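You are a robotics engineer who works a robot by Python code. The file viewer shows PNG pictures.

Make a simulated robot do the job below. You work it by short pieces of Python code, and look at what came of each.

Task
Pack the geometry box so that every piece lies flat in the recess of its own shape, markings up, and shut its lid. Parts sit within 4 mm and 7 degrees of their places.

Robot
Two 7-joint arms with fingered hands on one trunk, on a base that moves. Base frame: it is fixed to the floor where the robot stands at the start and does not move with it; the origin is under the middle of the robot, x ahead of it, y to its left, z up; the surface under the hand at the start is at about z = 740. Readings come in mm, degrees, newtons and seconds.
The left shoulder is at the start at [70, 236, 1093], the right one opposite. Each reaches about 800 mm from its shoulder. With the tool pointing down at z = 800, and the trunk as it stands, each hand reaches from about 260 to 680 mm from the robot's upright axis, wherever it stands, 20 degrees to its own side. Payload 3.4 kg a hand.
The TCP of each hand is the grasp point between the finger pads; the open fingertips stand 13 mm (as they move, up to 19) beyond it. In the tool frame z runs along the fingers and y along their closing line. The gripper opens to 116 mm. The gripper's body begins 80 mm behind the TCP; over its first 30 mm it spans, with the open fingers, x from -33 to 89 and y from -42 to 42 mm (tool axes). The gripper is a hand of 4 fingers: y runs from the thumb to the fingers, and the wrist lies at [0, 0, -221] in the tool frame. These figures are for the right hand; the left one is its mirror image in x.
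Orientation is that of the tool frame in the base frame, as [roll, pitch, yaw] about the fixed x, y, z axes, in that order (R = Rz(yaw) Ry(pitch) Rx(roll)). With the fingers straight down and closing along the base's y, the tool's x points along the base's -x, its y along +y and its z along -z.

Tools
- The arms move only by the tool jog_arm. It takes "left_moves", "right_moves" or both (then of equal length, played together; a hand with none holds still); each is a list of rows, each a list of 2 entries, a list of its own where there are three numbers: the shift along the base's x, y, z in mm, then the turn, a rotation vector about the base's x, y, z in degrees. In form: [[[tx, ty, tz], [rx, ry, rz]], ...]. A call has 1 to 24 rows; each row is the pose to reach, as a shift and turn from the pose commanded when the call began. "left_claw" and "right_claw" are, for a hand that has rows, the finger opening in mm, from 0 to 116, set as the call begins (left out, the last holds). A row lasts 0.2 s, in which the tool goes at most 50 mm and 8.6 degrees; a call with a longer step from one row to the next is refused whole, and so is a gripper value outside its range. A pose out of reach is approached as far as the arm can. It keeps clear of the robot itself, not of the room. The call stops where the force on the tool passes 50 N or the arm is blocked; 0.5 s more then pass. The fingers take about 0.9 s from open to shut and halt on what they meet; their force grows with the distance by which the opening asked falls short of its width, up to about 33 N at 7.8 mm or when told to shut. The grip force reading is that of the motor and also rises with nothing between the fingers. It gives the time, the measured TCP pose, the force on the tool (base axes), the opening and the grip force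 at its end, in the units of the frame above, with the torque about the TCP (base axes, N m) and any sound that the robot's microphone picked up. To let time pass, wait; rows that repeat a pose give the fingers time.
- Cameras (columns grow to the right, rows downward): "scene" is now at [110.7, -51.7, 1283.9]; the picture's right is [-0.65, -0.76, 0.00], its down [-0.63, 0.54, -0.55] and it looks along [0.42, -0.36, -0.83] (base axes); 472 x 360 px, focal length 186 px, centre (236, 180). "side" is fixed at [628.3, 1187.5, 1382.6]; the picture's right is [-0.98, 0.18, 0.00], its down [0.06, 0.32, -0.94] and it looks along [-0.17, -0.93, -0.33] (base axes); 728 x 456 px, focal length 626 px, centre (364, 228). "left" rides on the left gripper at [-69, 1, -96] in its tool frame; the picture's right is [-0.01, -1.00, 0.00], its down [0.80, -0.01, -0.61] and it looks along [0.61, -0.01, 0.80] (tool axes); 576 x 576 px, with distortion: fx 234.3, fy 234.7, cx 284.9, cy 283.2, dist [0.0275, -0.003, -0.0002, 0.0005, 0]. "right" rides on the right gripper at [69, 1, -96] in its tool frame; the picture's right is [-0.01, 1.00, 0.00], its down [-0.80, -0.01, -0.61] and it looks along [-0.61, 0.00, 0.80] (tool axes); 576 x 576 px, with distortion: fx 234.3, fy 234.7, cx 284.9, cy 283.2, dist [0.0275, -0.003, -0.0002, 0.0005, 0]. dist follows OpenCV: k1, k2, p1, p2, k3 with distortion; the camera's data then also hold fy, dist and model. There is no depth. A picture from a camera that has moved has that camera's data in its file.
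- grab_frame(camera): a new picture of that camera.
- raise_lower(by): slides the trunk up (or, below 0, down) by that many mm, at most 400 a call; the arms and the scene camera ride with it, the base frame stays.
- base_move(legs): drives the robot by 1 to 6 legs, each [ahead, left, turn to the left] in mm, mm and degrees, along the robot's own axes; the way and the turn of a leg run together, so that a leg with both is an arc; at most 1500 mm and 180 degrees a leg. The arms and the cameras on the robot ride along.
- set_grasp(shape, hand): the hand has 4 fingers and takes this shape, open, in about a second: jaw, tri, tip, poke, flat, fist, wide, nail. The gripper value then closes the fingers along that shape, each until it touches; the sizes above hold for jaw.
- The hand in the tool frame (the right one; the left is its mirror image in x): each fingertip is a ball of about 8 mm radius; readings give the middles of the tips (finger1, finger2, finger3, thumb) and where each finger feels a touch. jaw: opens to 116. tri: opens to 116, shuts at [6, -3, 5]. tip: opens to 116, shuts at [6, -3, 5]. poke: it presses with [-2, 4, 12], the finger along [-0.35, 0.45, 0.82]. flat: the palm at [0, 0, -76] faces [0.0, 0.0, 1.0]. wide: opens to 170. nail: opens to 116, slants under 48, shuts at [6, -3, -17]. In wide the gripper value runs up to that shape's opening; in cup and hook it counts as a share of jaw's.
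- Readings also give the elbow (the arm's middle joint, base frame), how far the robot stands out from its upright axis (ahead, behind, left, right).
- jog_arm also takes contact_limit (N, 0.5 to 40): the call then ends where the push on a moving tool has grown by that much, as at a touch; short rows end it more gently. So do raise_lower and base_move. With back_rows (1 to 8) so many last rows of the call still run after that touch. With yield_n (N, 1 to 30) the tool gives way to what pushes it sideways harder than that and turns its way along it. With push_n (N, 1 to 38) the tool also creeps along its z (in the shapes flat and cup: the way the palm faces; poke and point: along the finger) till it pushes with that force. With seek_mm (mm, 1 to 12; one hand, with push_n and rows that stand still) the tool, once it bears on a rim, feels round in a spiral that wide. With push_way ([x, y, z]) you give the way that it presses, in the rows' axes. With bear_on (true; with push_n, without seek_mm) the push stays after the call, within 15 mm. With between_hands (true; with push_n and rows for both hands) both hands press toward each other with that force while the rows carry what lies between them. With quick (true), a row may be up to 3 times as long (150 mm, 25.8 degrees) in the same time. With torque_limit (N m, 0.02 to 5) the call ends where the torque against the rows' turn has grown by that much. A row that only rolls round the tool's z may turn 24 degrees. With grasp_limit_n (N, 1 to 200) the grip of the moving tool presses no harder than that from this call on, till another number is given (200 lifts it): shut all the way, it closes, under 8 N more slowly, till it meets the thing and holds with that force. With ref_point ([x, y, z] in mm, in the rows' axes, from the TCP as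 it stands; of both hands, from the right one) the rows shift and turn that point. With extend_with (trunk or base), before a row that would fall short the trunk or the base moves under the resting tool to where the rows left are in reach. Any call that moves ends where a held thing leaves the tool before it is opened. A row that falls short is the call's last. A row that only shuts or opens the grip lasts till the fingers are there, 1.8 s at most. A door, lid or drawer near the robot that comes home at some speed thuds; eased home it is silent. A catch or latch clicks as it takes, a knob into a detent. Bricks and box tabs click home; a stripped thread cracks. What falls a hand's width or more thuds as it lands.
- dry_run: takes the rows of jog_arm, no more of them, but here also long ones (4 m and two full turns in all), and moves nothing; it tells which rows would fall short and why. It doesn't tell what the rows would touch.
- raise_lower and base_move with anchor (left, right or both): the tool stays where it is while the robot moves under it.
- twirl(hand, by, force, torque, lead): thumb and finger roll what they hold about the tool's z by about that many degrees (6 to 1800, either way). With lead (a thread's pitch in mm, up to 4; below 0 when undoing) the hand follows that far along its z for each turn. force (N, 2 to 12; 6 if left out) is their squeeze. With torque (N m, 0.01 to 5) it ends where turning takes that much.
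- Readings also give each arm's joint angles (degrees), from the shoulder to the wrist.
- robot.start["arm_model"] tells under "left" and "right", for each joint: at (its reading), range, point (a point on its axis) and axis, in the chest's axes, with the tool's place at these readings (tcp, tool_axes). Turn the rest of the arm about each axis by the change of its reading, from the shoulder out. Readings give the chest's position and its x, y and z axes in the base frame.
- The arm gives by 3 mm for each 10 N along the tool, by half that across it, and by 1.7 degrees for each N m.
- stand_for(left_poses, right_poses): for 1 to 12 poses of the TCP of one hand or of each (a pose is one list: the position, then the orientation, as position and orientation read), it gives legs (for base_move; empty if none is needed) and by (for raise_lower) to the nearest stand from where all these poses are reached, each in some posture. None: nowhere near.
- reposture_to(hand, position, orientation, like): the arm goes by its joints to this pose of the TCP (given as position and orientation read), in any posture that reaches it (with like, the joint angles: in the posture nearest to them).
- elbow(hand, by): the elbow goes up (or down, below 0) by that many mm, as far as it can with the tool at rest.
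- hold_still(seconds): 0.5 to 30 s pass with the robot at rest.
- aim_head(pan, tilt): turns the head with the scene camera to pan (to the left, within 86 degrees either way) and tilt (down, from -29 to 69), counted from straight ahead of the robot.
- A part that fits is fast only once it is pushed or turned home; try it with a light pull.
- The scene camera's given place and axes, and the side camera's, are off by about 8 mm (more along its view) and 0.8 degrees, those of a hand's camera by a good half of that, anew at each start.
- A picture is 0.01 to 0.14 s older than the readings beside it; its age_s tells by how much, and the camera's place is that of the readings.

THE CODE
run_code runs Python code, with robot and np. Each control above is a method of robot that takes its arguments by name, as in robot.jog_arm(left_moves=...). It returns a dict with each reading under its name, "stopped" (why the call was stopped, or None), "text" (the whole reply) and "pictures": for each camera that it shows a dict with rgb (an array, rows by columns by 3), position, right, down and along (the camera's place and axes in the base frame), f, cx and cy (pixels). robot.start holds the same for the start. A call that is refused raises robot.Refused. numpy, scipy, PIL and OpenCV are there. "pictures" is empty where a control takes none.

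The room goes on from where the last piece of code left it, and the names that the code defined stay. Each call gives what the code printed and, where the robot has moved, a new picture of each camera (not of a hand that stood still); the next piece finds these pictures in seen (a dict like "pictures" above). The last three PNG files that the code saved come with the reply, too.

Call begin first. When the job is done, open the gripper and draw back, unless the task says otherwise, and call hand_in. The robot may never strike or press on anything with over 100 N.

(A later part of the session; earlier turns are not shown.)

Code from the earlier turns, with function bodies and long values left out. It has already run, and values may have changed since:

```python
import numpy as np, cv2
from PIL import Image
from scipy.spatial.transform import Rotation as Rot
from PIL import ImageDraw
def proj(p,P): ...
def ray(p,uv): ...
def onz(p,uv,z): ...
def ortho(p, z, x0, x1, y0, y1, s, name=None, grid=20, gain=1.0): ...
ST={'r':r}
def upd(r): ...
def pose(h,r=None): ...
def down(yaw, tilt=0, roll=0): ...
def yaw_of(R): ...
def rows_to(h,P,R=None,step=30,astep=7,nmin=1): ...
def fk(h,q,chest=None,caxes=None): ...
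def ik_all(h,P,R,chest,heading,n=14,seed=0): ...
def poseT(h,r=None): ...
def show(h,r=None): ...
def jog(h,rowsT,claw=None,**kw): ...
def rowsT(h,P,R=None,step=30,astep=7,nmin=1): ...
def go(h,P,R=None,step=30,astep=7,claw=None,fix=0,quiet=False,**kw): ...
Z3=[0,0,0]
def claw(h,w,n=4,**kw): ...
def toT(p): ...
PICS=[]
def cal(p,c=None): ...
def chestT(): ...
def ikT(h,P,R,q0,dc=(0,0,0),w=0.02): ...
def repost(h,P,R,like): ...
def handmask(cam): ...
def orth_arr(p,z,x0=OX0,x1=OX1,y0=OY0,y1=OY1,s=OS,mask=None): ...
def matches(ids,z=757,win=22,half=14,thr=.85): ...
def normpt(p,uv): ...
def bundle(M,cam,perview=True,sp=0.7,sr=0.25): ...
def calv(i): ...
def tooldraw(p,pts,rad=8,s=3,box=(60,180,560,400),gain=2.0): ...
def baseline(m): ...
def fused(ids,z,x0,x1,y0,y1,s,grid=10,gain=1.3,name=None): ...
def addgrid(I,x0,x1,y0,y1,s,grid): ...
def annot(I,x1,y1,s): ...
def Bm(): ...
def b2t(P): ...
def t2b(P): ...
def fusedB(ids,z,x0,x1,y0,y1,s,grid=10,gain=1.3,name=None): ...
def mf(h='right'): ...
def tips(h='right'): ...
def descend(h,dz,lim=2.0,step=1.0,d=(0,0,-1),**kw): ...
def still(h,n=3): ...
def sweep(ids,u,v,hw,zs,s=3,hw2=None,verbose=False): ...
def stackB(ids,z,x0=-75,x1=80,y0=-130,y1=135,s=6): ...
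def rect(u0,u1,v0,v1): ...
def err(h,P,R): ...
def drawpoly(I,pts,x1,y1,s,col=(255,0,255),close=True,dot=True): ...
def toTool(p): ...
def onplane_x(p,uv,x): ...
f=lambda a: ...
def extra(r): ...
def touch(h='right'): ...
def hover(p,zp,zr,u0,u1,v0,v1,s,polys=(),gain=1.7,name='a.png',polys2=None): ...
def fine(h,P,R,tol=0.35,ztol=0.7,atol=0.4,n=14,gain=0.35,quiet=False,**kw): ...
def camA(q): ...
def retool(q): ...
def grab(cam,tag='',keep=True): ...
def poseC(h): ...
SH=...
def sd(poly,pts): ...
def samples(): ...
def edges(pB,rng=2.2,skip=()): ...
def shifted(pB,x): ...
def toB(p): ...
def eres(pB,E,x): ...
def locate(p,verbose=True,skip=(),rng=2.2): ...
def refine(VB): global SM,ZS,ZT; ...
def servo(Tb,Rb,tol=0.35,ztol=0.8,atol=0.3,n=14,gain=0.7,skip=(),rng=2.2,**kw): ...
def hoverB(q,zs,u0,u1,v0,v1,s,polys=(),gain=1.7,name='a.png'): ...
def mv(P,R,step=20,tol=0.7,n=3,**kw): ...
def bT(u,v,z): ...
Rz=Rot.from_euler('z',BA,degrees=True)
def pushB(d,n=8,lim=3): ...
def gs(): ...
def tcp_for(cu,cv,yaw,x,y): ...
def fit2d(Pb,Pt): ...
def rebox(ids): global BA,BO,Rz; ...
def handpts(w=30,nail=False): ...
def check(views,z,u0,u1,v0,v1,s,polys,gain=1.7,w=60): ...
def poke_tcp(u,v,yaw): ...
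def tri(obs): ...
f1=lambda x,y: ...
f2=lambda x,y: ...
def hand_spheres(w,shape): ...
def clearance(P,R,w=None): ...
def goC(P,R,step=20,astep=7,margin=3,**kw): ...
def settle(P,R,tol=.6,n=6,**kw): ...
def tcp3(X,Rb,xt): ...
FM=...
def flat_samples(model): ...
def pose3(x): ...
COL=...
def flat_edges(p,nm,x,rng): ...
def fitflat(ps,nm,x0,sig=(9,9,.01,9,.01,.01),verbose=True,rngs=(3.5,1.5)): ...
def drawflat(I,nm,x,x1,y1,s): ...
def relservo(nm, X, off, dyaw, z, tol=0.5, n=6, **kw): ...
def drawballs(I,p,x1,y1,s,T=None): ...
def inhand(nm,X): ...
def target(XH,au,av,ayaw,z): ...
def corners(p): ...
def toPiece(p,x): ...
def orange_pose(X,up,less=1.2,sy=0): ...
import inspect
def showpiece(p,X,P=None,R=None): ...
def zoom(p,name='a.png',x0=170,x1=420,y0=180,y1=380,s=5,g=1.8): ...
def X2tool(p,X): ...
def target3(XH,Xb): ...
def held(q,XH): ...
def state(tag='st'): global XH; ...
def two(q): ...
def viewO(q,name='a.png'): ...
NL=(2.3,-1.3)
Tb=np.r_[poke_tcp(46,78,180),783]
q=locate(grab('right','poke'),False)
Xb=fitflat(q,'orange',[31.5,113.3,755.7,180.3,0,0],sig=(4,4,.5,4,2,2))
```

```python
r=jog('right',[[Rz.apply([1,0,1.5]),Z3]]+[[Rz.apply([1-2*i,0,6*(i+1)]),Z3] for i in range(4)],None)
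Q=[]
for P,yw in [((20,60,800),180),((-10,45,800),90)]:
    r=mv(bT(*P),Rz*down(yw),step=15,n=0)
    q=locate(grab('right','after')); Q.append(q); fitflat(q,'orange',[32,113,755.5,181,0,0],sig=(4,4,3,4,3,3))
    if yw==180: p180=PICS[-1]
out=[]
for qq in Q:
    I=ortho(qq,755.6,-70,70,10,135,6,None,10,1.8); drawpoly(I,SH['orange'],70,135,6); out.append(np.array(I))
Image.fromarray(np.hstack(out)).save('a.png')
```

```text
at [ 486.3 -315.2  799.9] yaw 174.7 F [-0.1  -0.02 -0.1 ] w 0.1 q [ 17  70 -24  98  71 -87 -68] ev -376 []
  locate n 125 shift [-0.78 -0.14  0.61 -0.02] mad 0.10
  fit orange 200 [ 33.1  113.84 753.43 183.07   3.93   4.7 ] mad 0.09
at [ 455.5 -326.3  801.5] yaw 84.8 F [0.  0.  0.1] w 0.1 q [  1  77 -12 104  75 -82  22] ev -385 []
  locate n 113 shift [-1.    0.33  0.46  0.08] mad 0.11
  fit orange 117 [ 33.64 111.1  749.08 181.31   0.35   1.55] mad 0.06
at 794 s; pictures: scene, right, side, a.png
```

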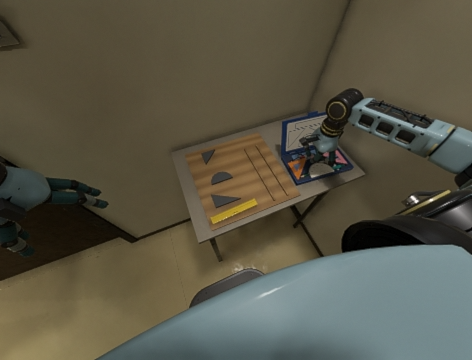

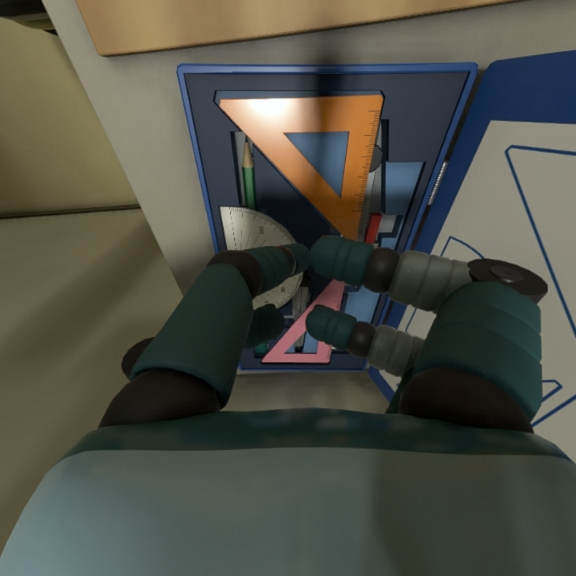

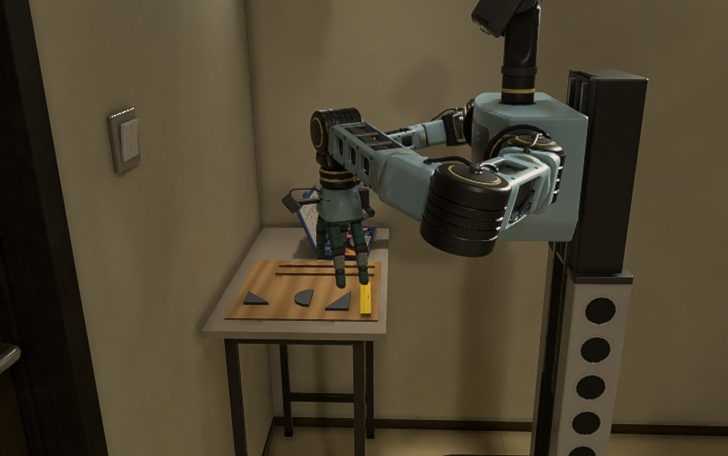

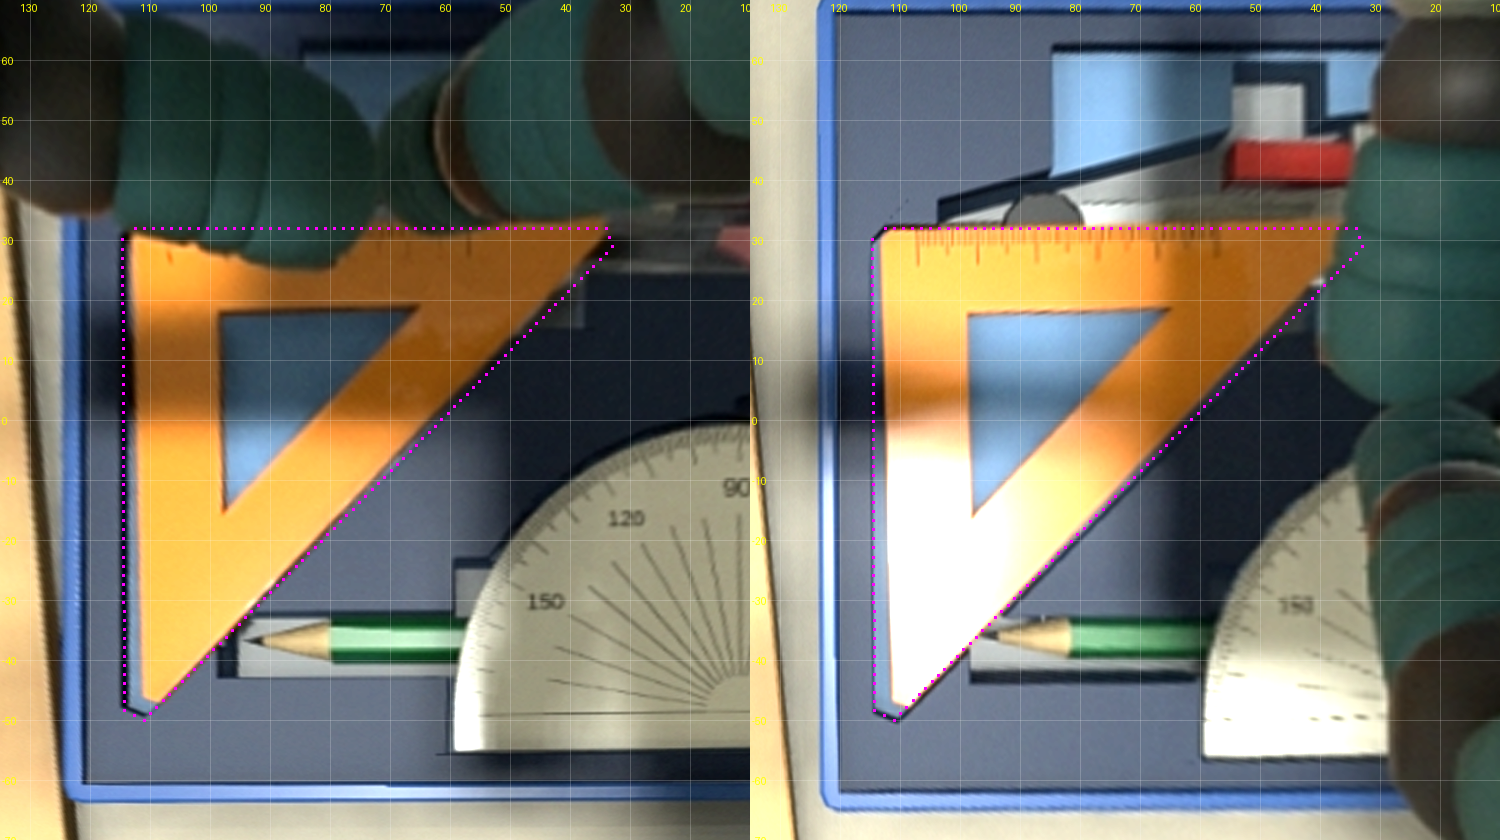

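```python
def probe(u,v,yaw=180,z0=778,lim=2.0):
    r=mv(bT(*tcp_for(u,v,yaw,*NL),z0+5),Rz*down(yaw),step=15,n=1)
    r=jog('right',[[[0,0,-2.5],Z3],[[0,0,-5],Z3]],None,contact_limit=2)
    r=descend('right',10,lim,step=.5)
    zs=[]
    for k in range(3):
        if not touch(): r=jog('right',[[[0,0,-.5],Z3]]*3,None)
        else: break
    q=locate(grab('right','probe'),False); print('PROBE',(u,v),'nail z %.1f'%(q['tcp'][2]-16.3),'raw %.1f'%(q['tcp'][2]-16.3-q.get('shift',np.zeros(4))[2]),mf(),touch())
    r=jog('right',[[[0,0,4*(i+1)],Z3] for i in range(3)],None); return q
r=mv(bT(10,90,800),Rz*down(180),step=15,n=0)
q=probe(24,106); q=probe(43,108); q=probe(-30,106); q=probe(25,58)
```

```text
at [ 478.4 -282.4  799.7] yaw 174.8 F [-0.54 -0.33 -0.2 ] w 0.1 q [ 17  70 -26 104  69 -87 -62] ev -373 []
at [ 495.3 -267.8  783.7] yaw 174.9 F [ 0.23 -0.02 -0.27] w 0.1 q [ 21  63 -29 100  65 -89 -63] ev -356 []
  > stopped in row 17 (right hand): the force on the tool changed by as much as was asked; the commanded pose now lies on the row's line, as far along as the tool got
PROBE (24, 106) nail z 754.8 raw 753.3 [0.06 0.17 1.21] ['right_touch: [-, -, -, [2.7, -0.7, 16.0]]']
at [ 515.8 -268.7  782.9] yaw 174.6 F [ 0.05 -0.26  0.43] w 0.1 q [ 26  59 -31  95  62 -91 -64] ev -349 []
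  > stopped in row 19 (right hand): the force on the tool changed by as much as was asked; the commanded pose now lies on the row's line, as far along as the tool got
PROBE (43, 108) nail z 756.5 raw 756.4 [ 0.24 -0.01  0.18] ['right_touch: [-, -, -, [2.0, -1.0, 16.2]]']
at [ 443.1 -263.5  783.1] yaw 174.9 F [-0.01 -0.26  0.23] w 0.1 q [  8  76 -25 112  70 -81 -56] ev -382 []
  > stopped in row 20 (right hand): the force on the tool changed by as much as was asked; the commanded pose now lies on the row's line, as far along as the tool got
few edges 0
PROBE (-30, 106) nail z 753.9 raw 753.9 [0.13 0.05 0.81] ['right_touch: [-, -, -, [1.7, -0.6, 15.5]]']
at [ 493.9 -316.3  782.4] yaw 175.0 F [-0.31  0.06  0.42] w 0.1 q [ 19  67 -27  95  68 -86 -70] ev -371 []
  > stopped in row 20 (right hand): the force on the tool changed by as much as was asked; the commanded pose now lies on the row's line, as far along as the tool got
PROBE (25, 58) nail z 755.0 raw 755.0 [ 0.53 -0.08  0.5 ] ['right_touch: [-, -, -, [2.5, -0.7, 16.3]]']
at 833 s; pictures: scene, right, side
```

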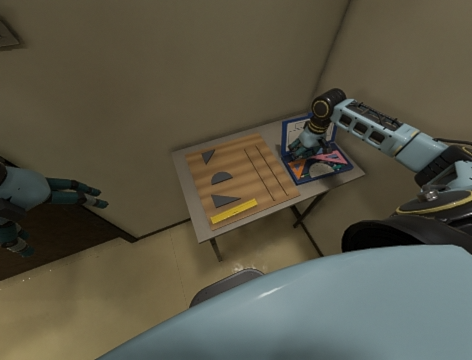

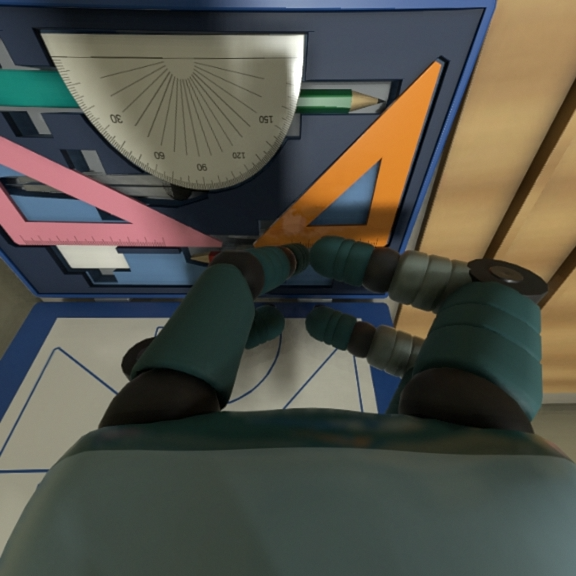

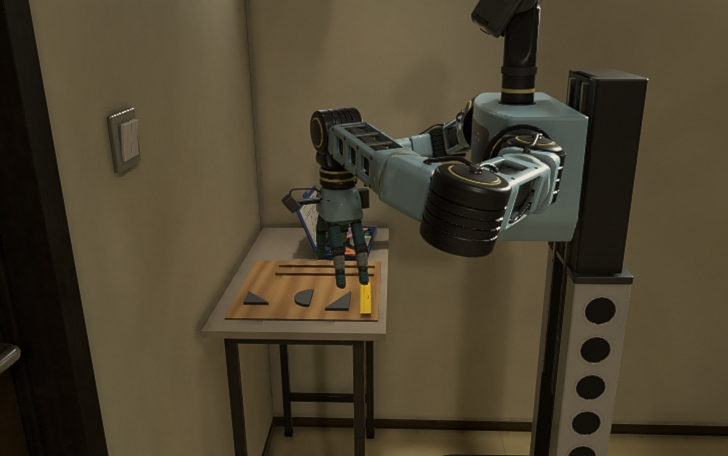

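```python
r=mv(bT(-30,40,850),Rz*down(180),step=20,n=0)
r=upd(robot.set_grasp(shape='jaw',hand='right'))
Q=[]
for P in [(25,45,810),(25,-40,810)]:
    r=mv(bT(*P),Rz*down(180),step=20,n=0,claw=100,grasp_limit_n=9)
    Q.append(locate(grab('right','after')))
out=[]
for qq in Q:
    I=ortho(qq,756.4,20,80,-125,130,5.5,None,10,2.0); drawpoly(I,SH['ruler'],80,130,5.5); out.append(np.array(I))
Image.fromarray(np.vstack(out)).save('a.png')
```

```text
at [ 438.2 -328.3  852.6] yaw 174.4 F [-0.34 -0.29  0.4 ] w 0.1 q [  6  99 -23 111  93 -70 -66] ev -394 []
at [ 486.2 -333.7  808.4] yaw 174.8 F [0.62 1.28 0.5 ] w 97.9 q [ 16  71 -21  96  71 -88 -72] ev -373 []
  locate n 158 shift [-0.84 -0.08  0.28 -0.02] mad 0.09
at [ 481.3 -414.8  807.1] yaw 174.9 F [0.15 0.24 0.3 ] w 97.9 q [ 15  74 -19  83  75 -85 -86] ev -383 []
  locate n 167 shift [-0.79  1.12  0.65 -0.16] mad 0.12
at 839 s; pictures: scene, right, side, a.png
```

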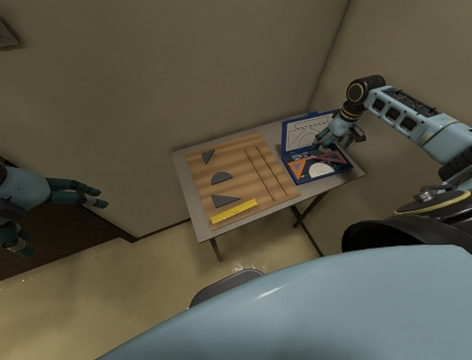

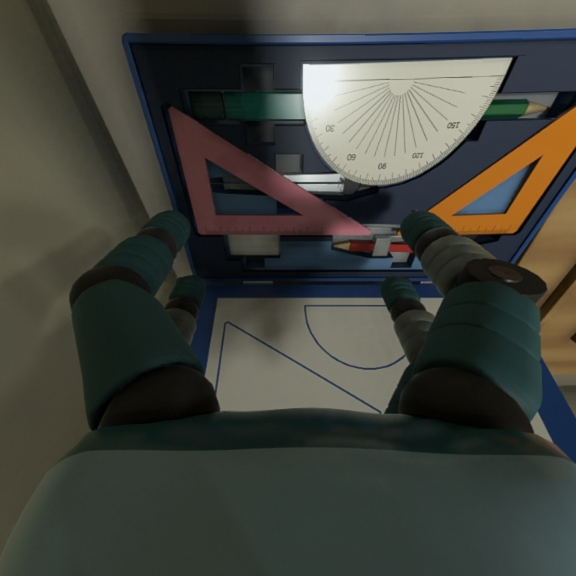

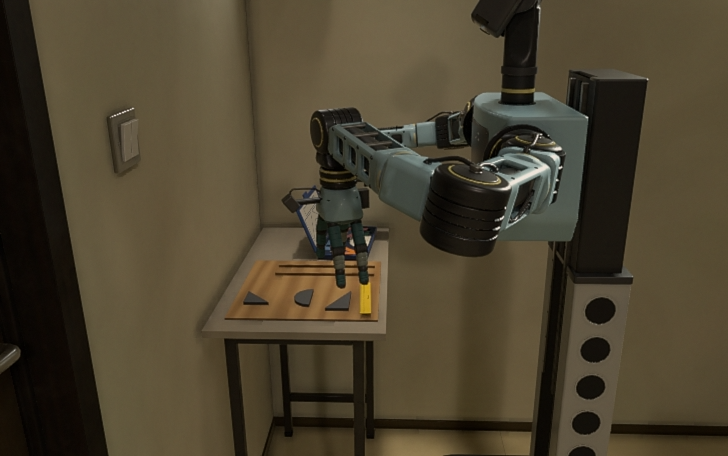

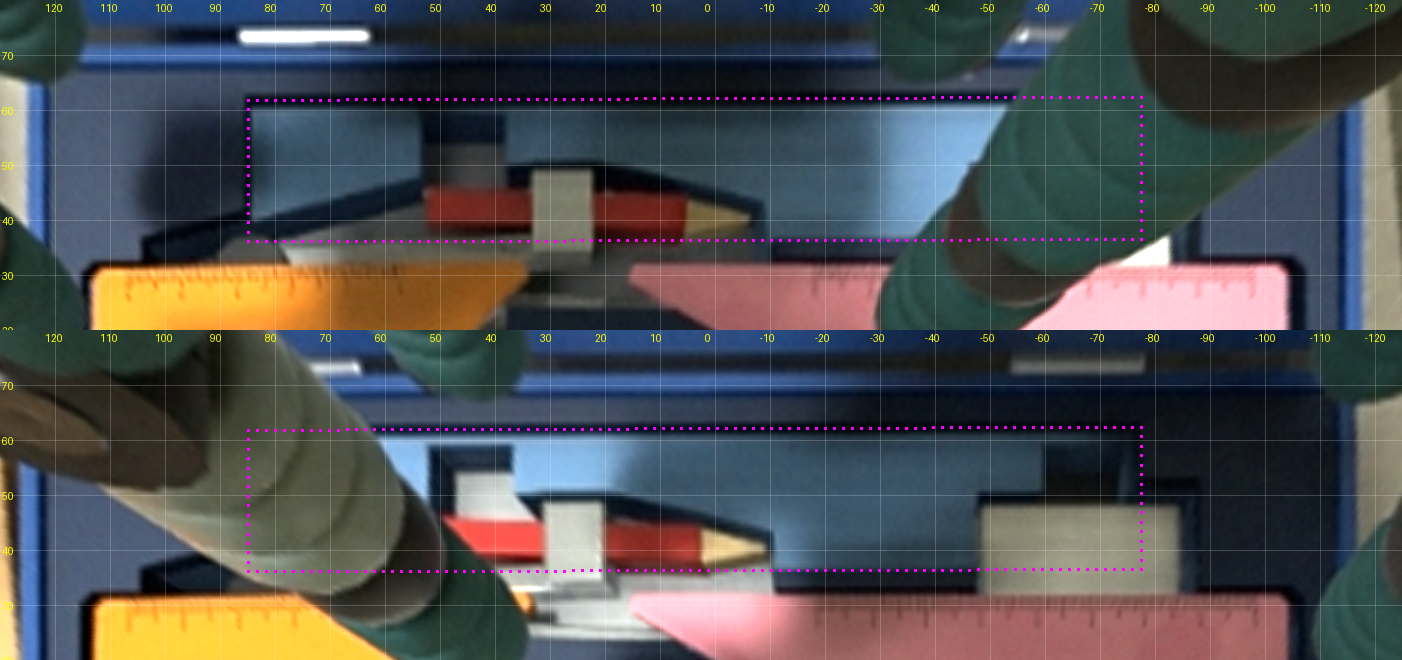

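```python
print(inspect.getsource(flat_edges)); print(COL['ruler'])
r=mv(bT(-20,30,850),Rz*down(180),step=25,n=0)
r=mv([400,-150,850],down(180),step=30,n=0)
r=mv([410,0,850],down(182.8),step=30,n=0)
r=upd(robot.set_grasp(shape='wide',hand='right')); print(tips().tolist(),r['right_gripper_width'])
r=claw('right',170,4); print(tips().tolist(),r['right_gripper_width'])
p=grab('right','ruler0')
I=ortho(p,756.3,350,460,-110,110,6,'a.png',10,1.3)
```

```text
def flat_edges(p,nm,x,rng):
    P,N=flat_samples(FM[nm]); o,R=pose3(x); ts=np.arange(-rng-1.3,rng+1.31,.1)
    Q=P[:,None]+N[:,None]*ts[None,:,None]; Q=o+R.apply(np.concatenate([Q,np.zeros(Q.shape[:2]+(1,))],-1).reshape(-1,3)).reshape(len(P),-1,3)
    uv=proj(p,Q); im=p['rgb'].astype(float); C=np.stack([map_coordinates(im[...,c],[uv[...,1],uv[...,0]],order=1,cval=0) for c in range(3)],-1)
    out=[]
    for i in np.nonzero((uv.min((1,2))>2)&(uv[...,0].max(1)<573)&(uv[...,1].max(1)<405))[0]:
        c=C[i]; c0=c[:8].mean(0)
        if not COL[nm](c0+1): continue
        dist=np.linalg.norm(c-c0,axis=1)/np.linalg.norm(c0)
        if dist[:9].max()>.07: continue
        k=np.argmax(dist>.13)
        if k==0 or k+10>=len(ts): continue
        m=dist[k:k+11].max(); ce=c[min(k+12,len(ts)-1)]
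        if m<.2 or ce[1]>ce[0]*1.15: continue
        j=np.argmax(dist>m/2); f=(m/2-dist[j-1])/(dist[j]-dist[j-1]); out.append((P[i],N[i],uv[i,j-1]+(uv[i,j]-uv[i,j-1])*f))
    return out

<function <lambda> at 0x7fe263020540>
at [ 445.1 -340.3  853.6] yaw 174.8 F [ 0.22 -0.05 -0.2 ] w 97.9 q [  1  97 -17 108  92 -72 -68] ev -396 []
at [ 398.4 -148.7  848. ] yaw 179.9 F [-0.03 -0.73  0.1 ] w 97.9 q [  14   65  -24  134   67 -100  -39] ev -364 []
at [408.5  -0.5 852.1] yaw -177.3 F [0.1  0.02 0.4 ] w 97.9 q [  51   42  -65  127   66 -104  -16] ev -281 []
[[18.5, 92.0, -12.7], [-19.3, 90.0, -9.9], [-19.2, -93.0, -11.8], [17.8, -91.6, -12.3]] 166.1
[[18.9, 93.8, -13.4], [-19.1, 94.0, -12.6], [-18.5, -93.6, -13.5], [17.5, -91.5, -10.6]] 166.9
at 846 s; pictures: scene, right, side, a.png
```

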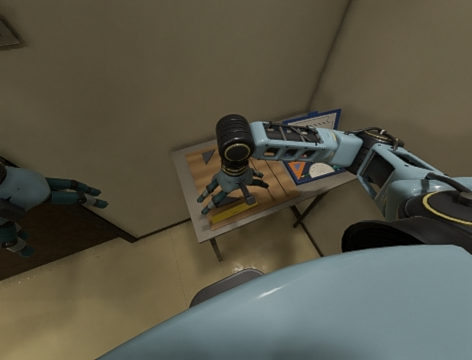

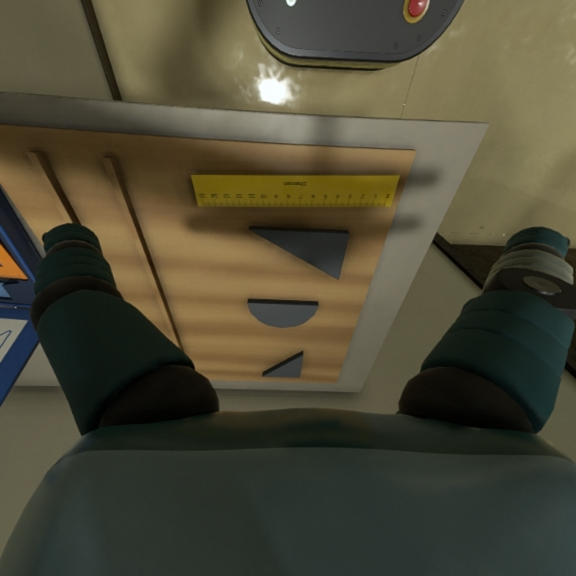

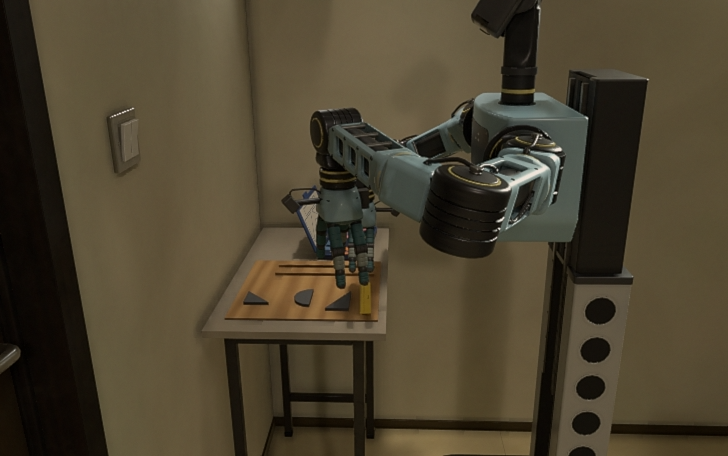

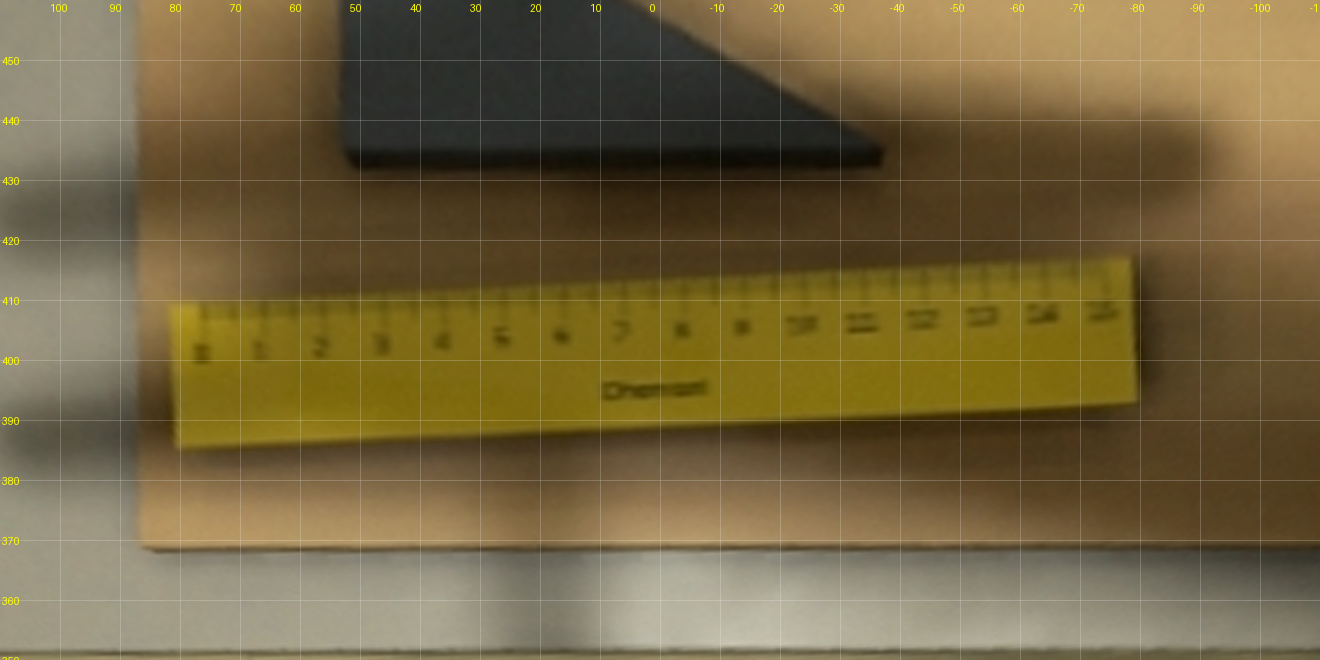

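```python
def sideview(p,x,name=None,s=5,gain=2.2,y0=-115,y1=115,z0=-90,z1=20):
    Y,Zt=np.meshgrid(y0+(np.arange(int((y1-y0)*s))+.5)/s, z0+(np.arange(int((z1-z0)*s))+.5)/s)
    Pw=p['tcp']+p['R'].apply(np.stack([np.full_like(Y,x),Y,Zt],-1).reshape(-1,3))
    uv=proj(p,Pw.reshape(Y.shape+(3,))).astype(np.float32)
    im=np.clip(cv2.remap(p['rgb'],uv[...,0],uv[...,1],cv2.INTER_CUBIC).astype(float)*gain,0,255).astype(np.uint8); I=Image.fromarray(im); D=ImageDraw.Draw(I,'RGBA')
    for y in range(-110,111,10): D.line([((y-y0)*s,0),((y-y0)*s,I.size[1])],fill=(255,255,255,50)); D.text(((y-y0)*s-8,2),str(y),fill=(255,255,0,255))
    for z in range(z0,z1,10): D.line([(0,(z-z0)*s),(I.size[0],(z-z0)*s)],fill=(255,255,255,50)); D.text((2,(z-z0)*s),str(z),fill=(255,255,0,255))
    if name: I.save(name)
    return np.array(I)
Image.fromarray(np.vstack([sideview(p,19),sideview(p,-19)])).save('a.png')
ps=grab('side'); Image.fromarray(ps['rgb'][170:330,290:420]).resize((1040,1280),Image.BICUBIC).save('b.png')
```

```text
at 846 s; pictures: a.png, b.png
```

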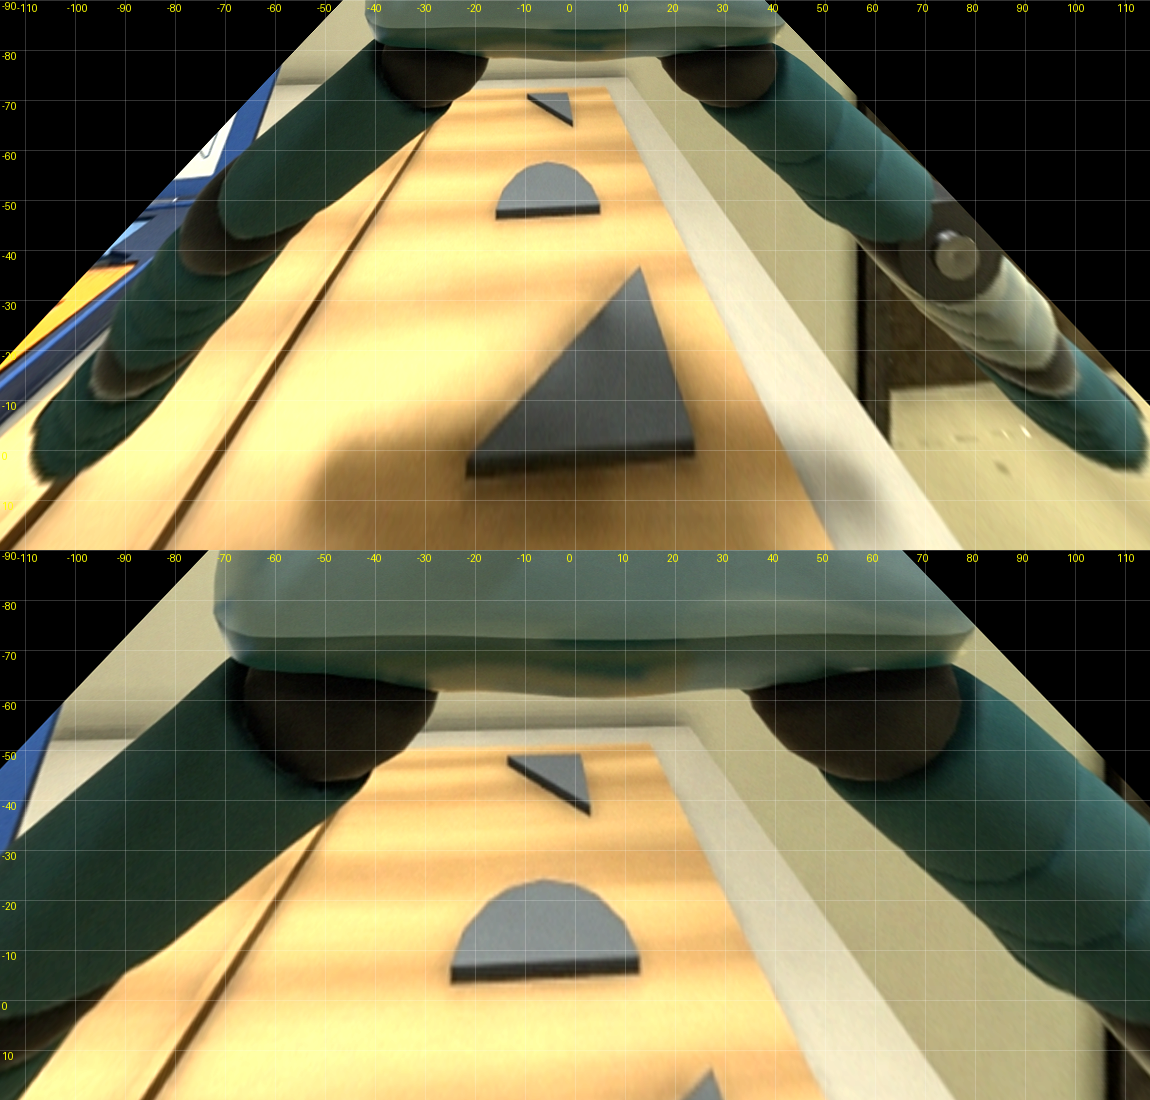

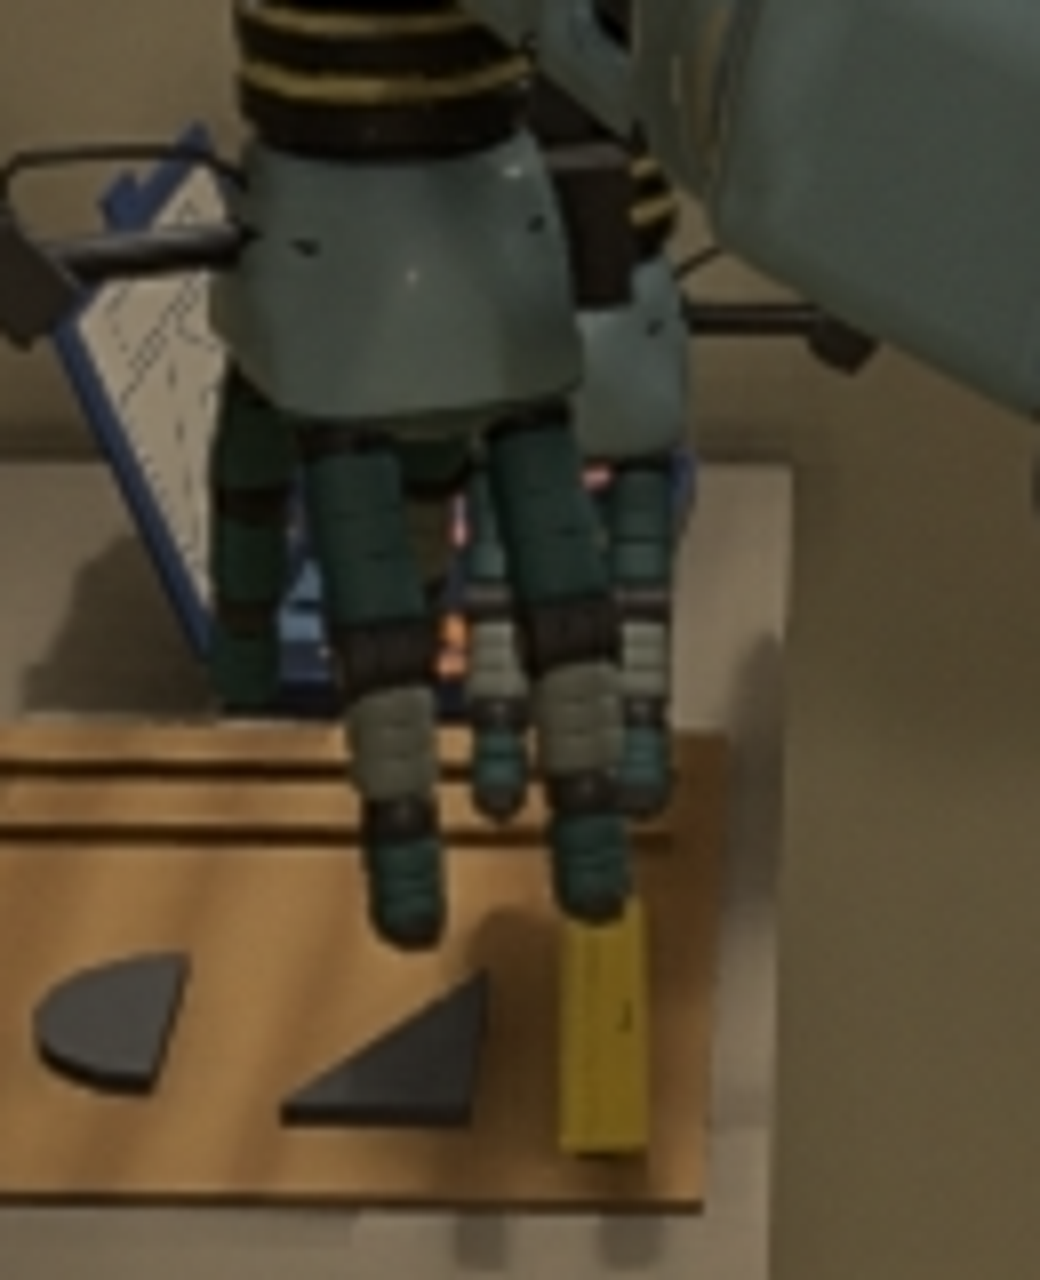

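```python
r=upd(robot.set_grasp(shape='jaw',hand='right'))
FM['ruler']=[np.array([[-12,-80],[12,-80],[12,80],[-12,80.]])]
XR=fitflat(p,'ruler',[401.2,1,756.3,2.8,0,0]); 
r=mv([425,0,820],down(92.8),step=20,n=0,claw=70)
p1=grab('right','ruler1'); XR1=fitflat(p1,'ruler',XR)
I=ortho(p1,756.3,360,460,-110,110,6,None,10,1.5); drawflat(I,'ruler',XR1,460,110,6); I.save('a.png')
for a in [0,5,8,10,12,15,20]:
    R=Rot.from_euler('y',-a,degrees=True)*down(90)
    zc=756.4+1+9.4+20*np.sin(np.radians(a))
    print(a,[ (uc,round(clearance(bT(*(np.array([uc,3.9,zc])-R.apply([0,0,4.7]))),Rz*R,30)[0],1)) for uc in (36,39,42,45)] if False else '',end=' ')
    L=[]
    for uc in (36,39,42,45):
        w0=ST['r']['right_gripper_width']; ST['r']['right_gripper_width']=30
        L.append((uc,round(float(clearance(bT(*(np.array([uc,3.9,zc])-R.apply([0,0,4.7]))),Rz*R,30)[0]),1))); ST['r']['right_gripper_width']=w0
    print(L)
```

```text
fit ruler 225 [400.99   1.05 756.3    2.69  -0.     0.  ] mad 0.07
at [424.2   1.1 819.7] yaw 93.1 F [0.49 0.53 0.8 ] w 71.3 q [  46   40  -63  122   59 -103   68] ev -277 []
  fit ruler 179 [399.56   1.58 756.3    2.62   0.     0.  ] mad 0.07
0  [(36, 0.0), (39, -2.7), (42, -5.5), (45, -8.3)]
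5  [(36, 5.7), (39, 2.9), (42, 0.1), (45, -2.6)]
8  [(36, 8.1), (39, 5.3), (42, 2.5), (45, -0.2)]
10  [(36, 8.8), (39, 6.0), (42, 3.2), (45, 0.5)]
12  [(36, 9.5), (39, 6.7), (42, 3.9), (45, 1.2)]
15  [(36, 10.5), (39, 7.8), (42, 5.0), (45, 2.3)]
20  [(36, 12.5), (39, 9.7), (42, 6.9), (45, 4.2)]
at 850 s; pictures: scene, right, side, a.png
```

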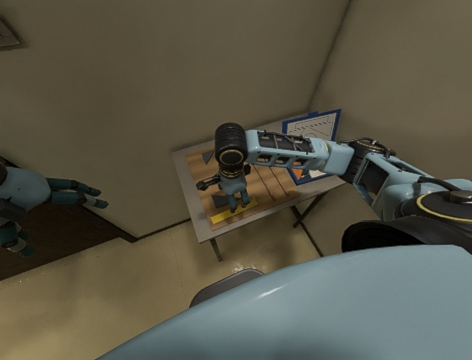

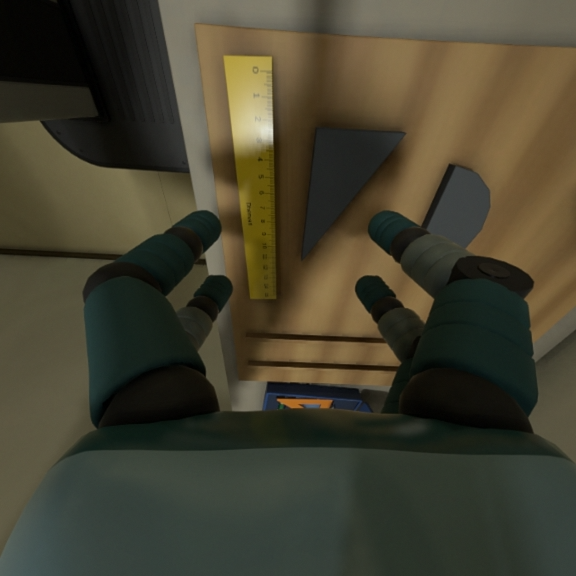

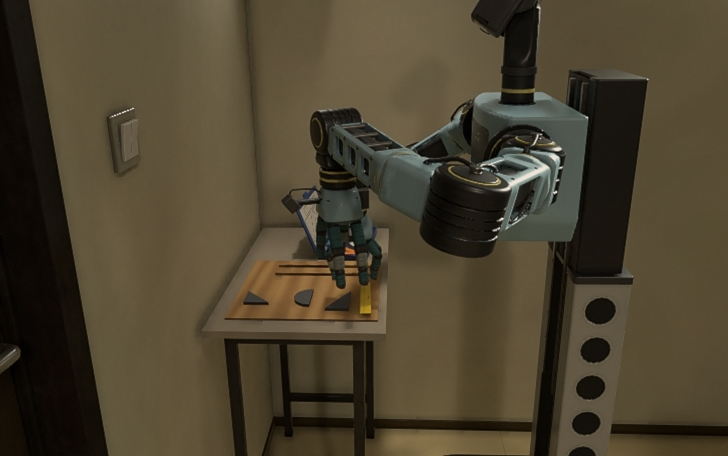

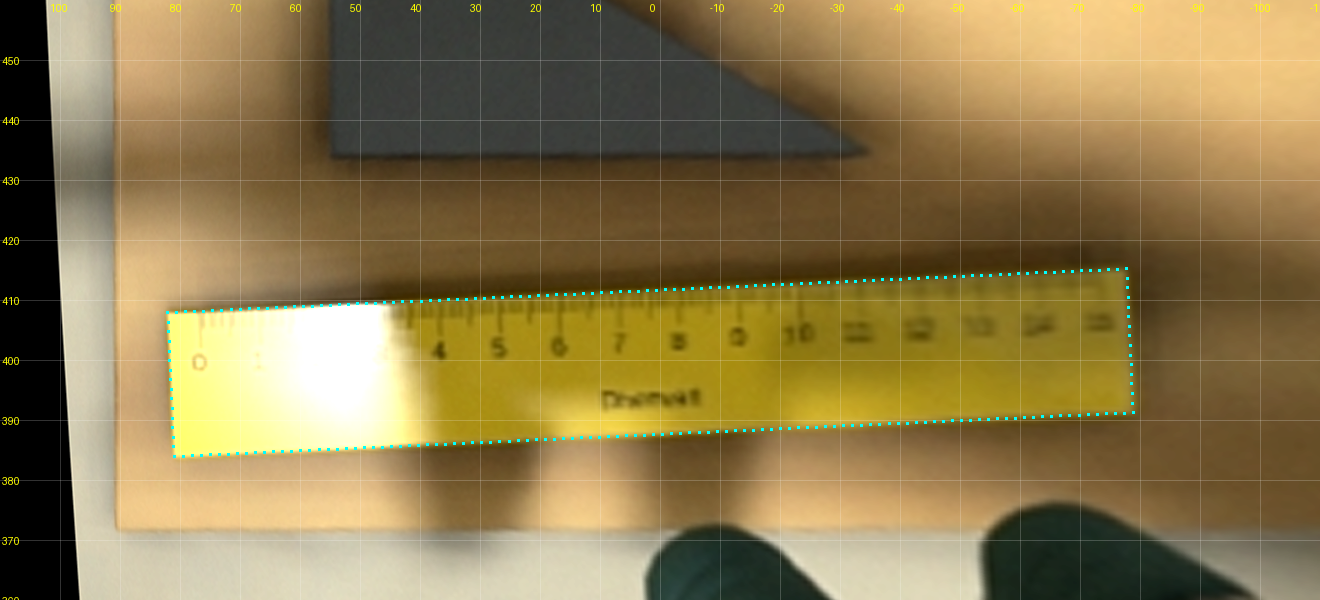

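```python
r=mv([400.3,1.3,780],down(92.7),step=12,n=1,claw=32)
p,XR=relservo('ruler',XR1,(0,0),90,772,tol=.5,n=6)
p,XR=relservo('ruler',XR,(0,0),90,764,tol=.5,n=6,contact_limit=2)
print(tips().tolist())
I=ortho(p,756.3,360,450,-60,90,8,None,10,1.6); drawflat(I,'ruler',XR,450,90,8); drawballs(I,p,450,90,8); I.save('a.png')
```

```text
at [401.2   0.1 779. ] yaw 92.7 F [-0.14  0.28 -0.09] w 31.0 q [ 40  41 -67 123  53 -98  69] ev -280 []
  rel [[-1.3, 1.0, -7.0, 0.1], [-0.7, 0.7, -5.2, 0.1], [-0.1, -0.4, -1.6, 0.1], [-0.2, 0.0, -0.9, 0.1]]
  rel [[-0.2, 0.0, -8.9, 0.1], [0.4, 0.3, -4.6, 0.1], [-0.1, 1.0, -2.4, 0.1], [0.3, -0.6, -1.5, 0.1], [0.2, -0.6, -1.5, 0.1], [0.8, -0.3, -1.1, 0.0]]
[[18.1, 24.3, 5.2], [-19.2, 23.5, 5.0], [-19.3, -23.7, 5.4], [17.8, -24.0, 5.3]]
at 861 s; pictures: scene, right, side, a.png
```

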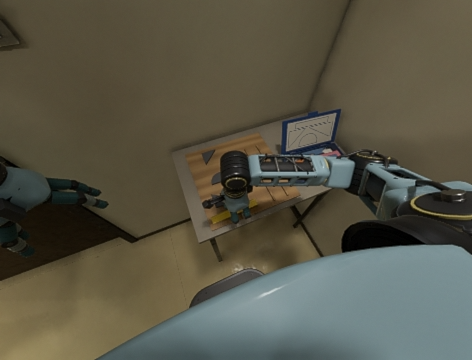

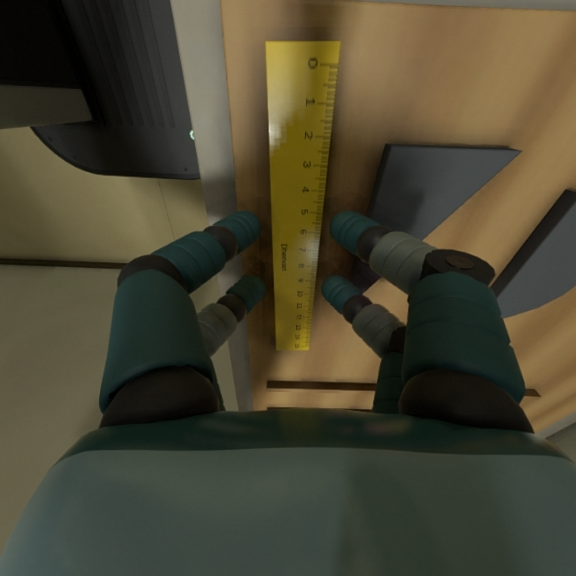

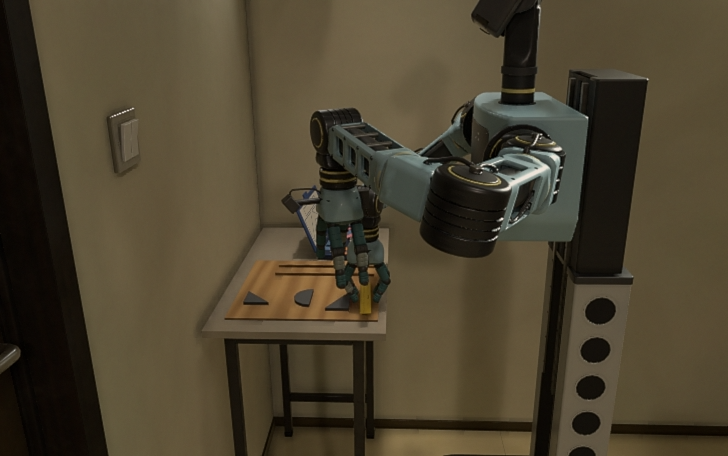

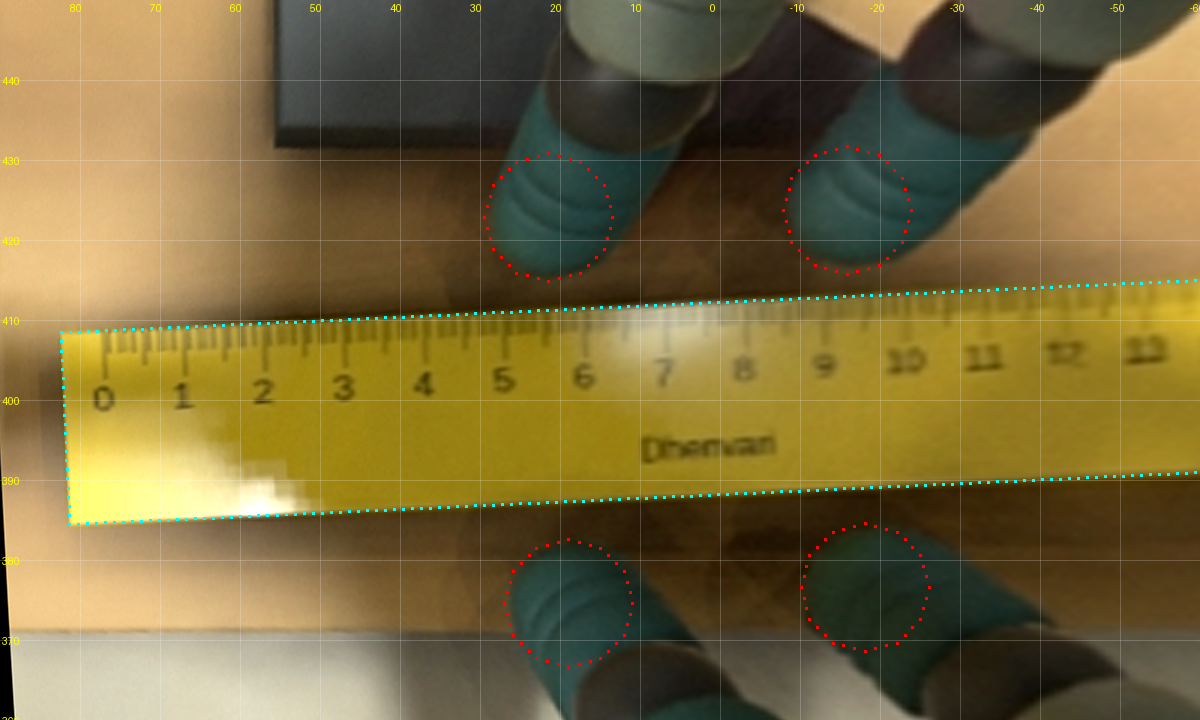

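```python
r=jog('right',[[[.8,0,0],Z3]]*3,28.7)
r=descend('right',7,1.3,step=.5); print(mf(),touch())
p=grab('right','ruler2'); XR=fitflat(p,'ruler',XR); print(p['tcp'].round(1)); XH=X2tool(p,XR); print(XH.round(2))
I=ortho(p,756.3,360,450,-60,90,8,None,10,1.6); drawflat(I,'ruler',XR,450,90,8); drawballs(I,p,450,90,8); I.save('a.png')
```

```text
> stopped in row 10 (right hand): the force on the tool changed by as much as was asked; the commanded pose now lies on the row's line, as far along as the tool got
[0.44 0.31 1.  ] []
  fit ruler 165 [399.92   1.   756.29   2.76   0.     0.  ] mad 0.05
[401.6   1.1 760.2]
[-1.66 -0.07 -3.88  0.21  0.03  0.21]
at 864 s; pictures: scene, right, side, a.png
```

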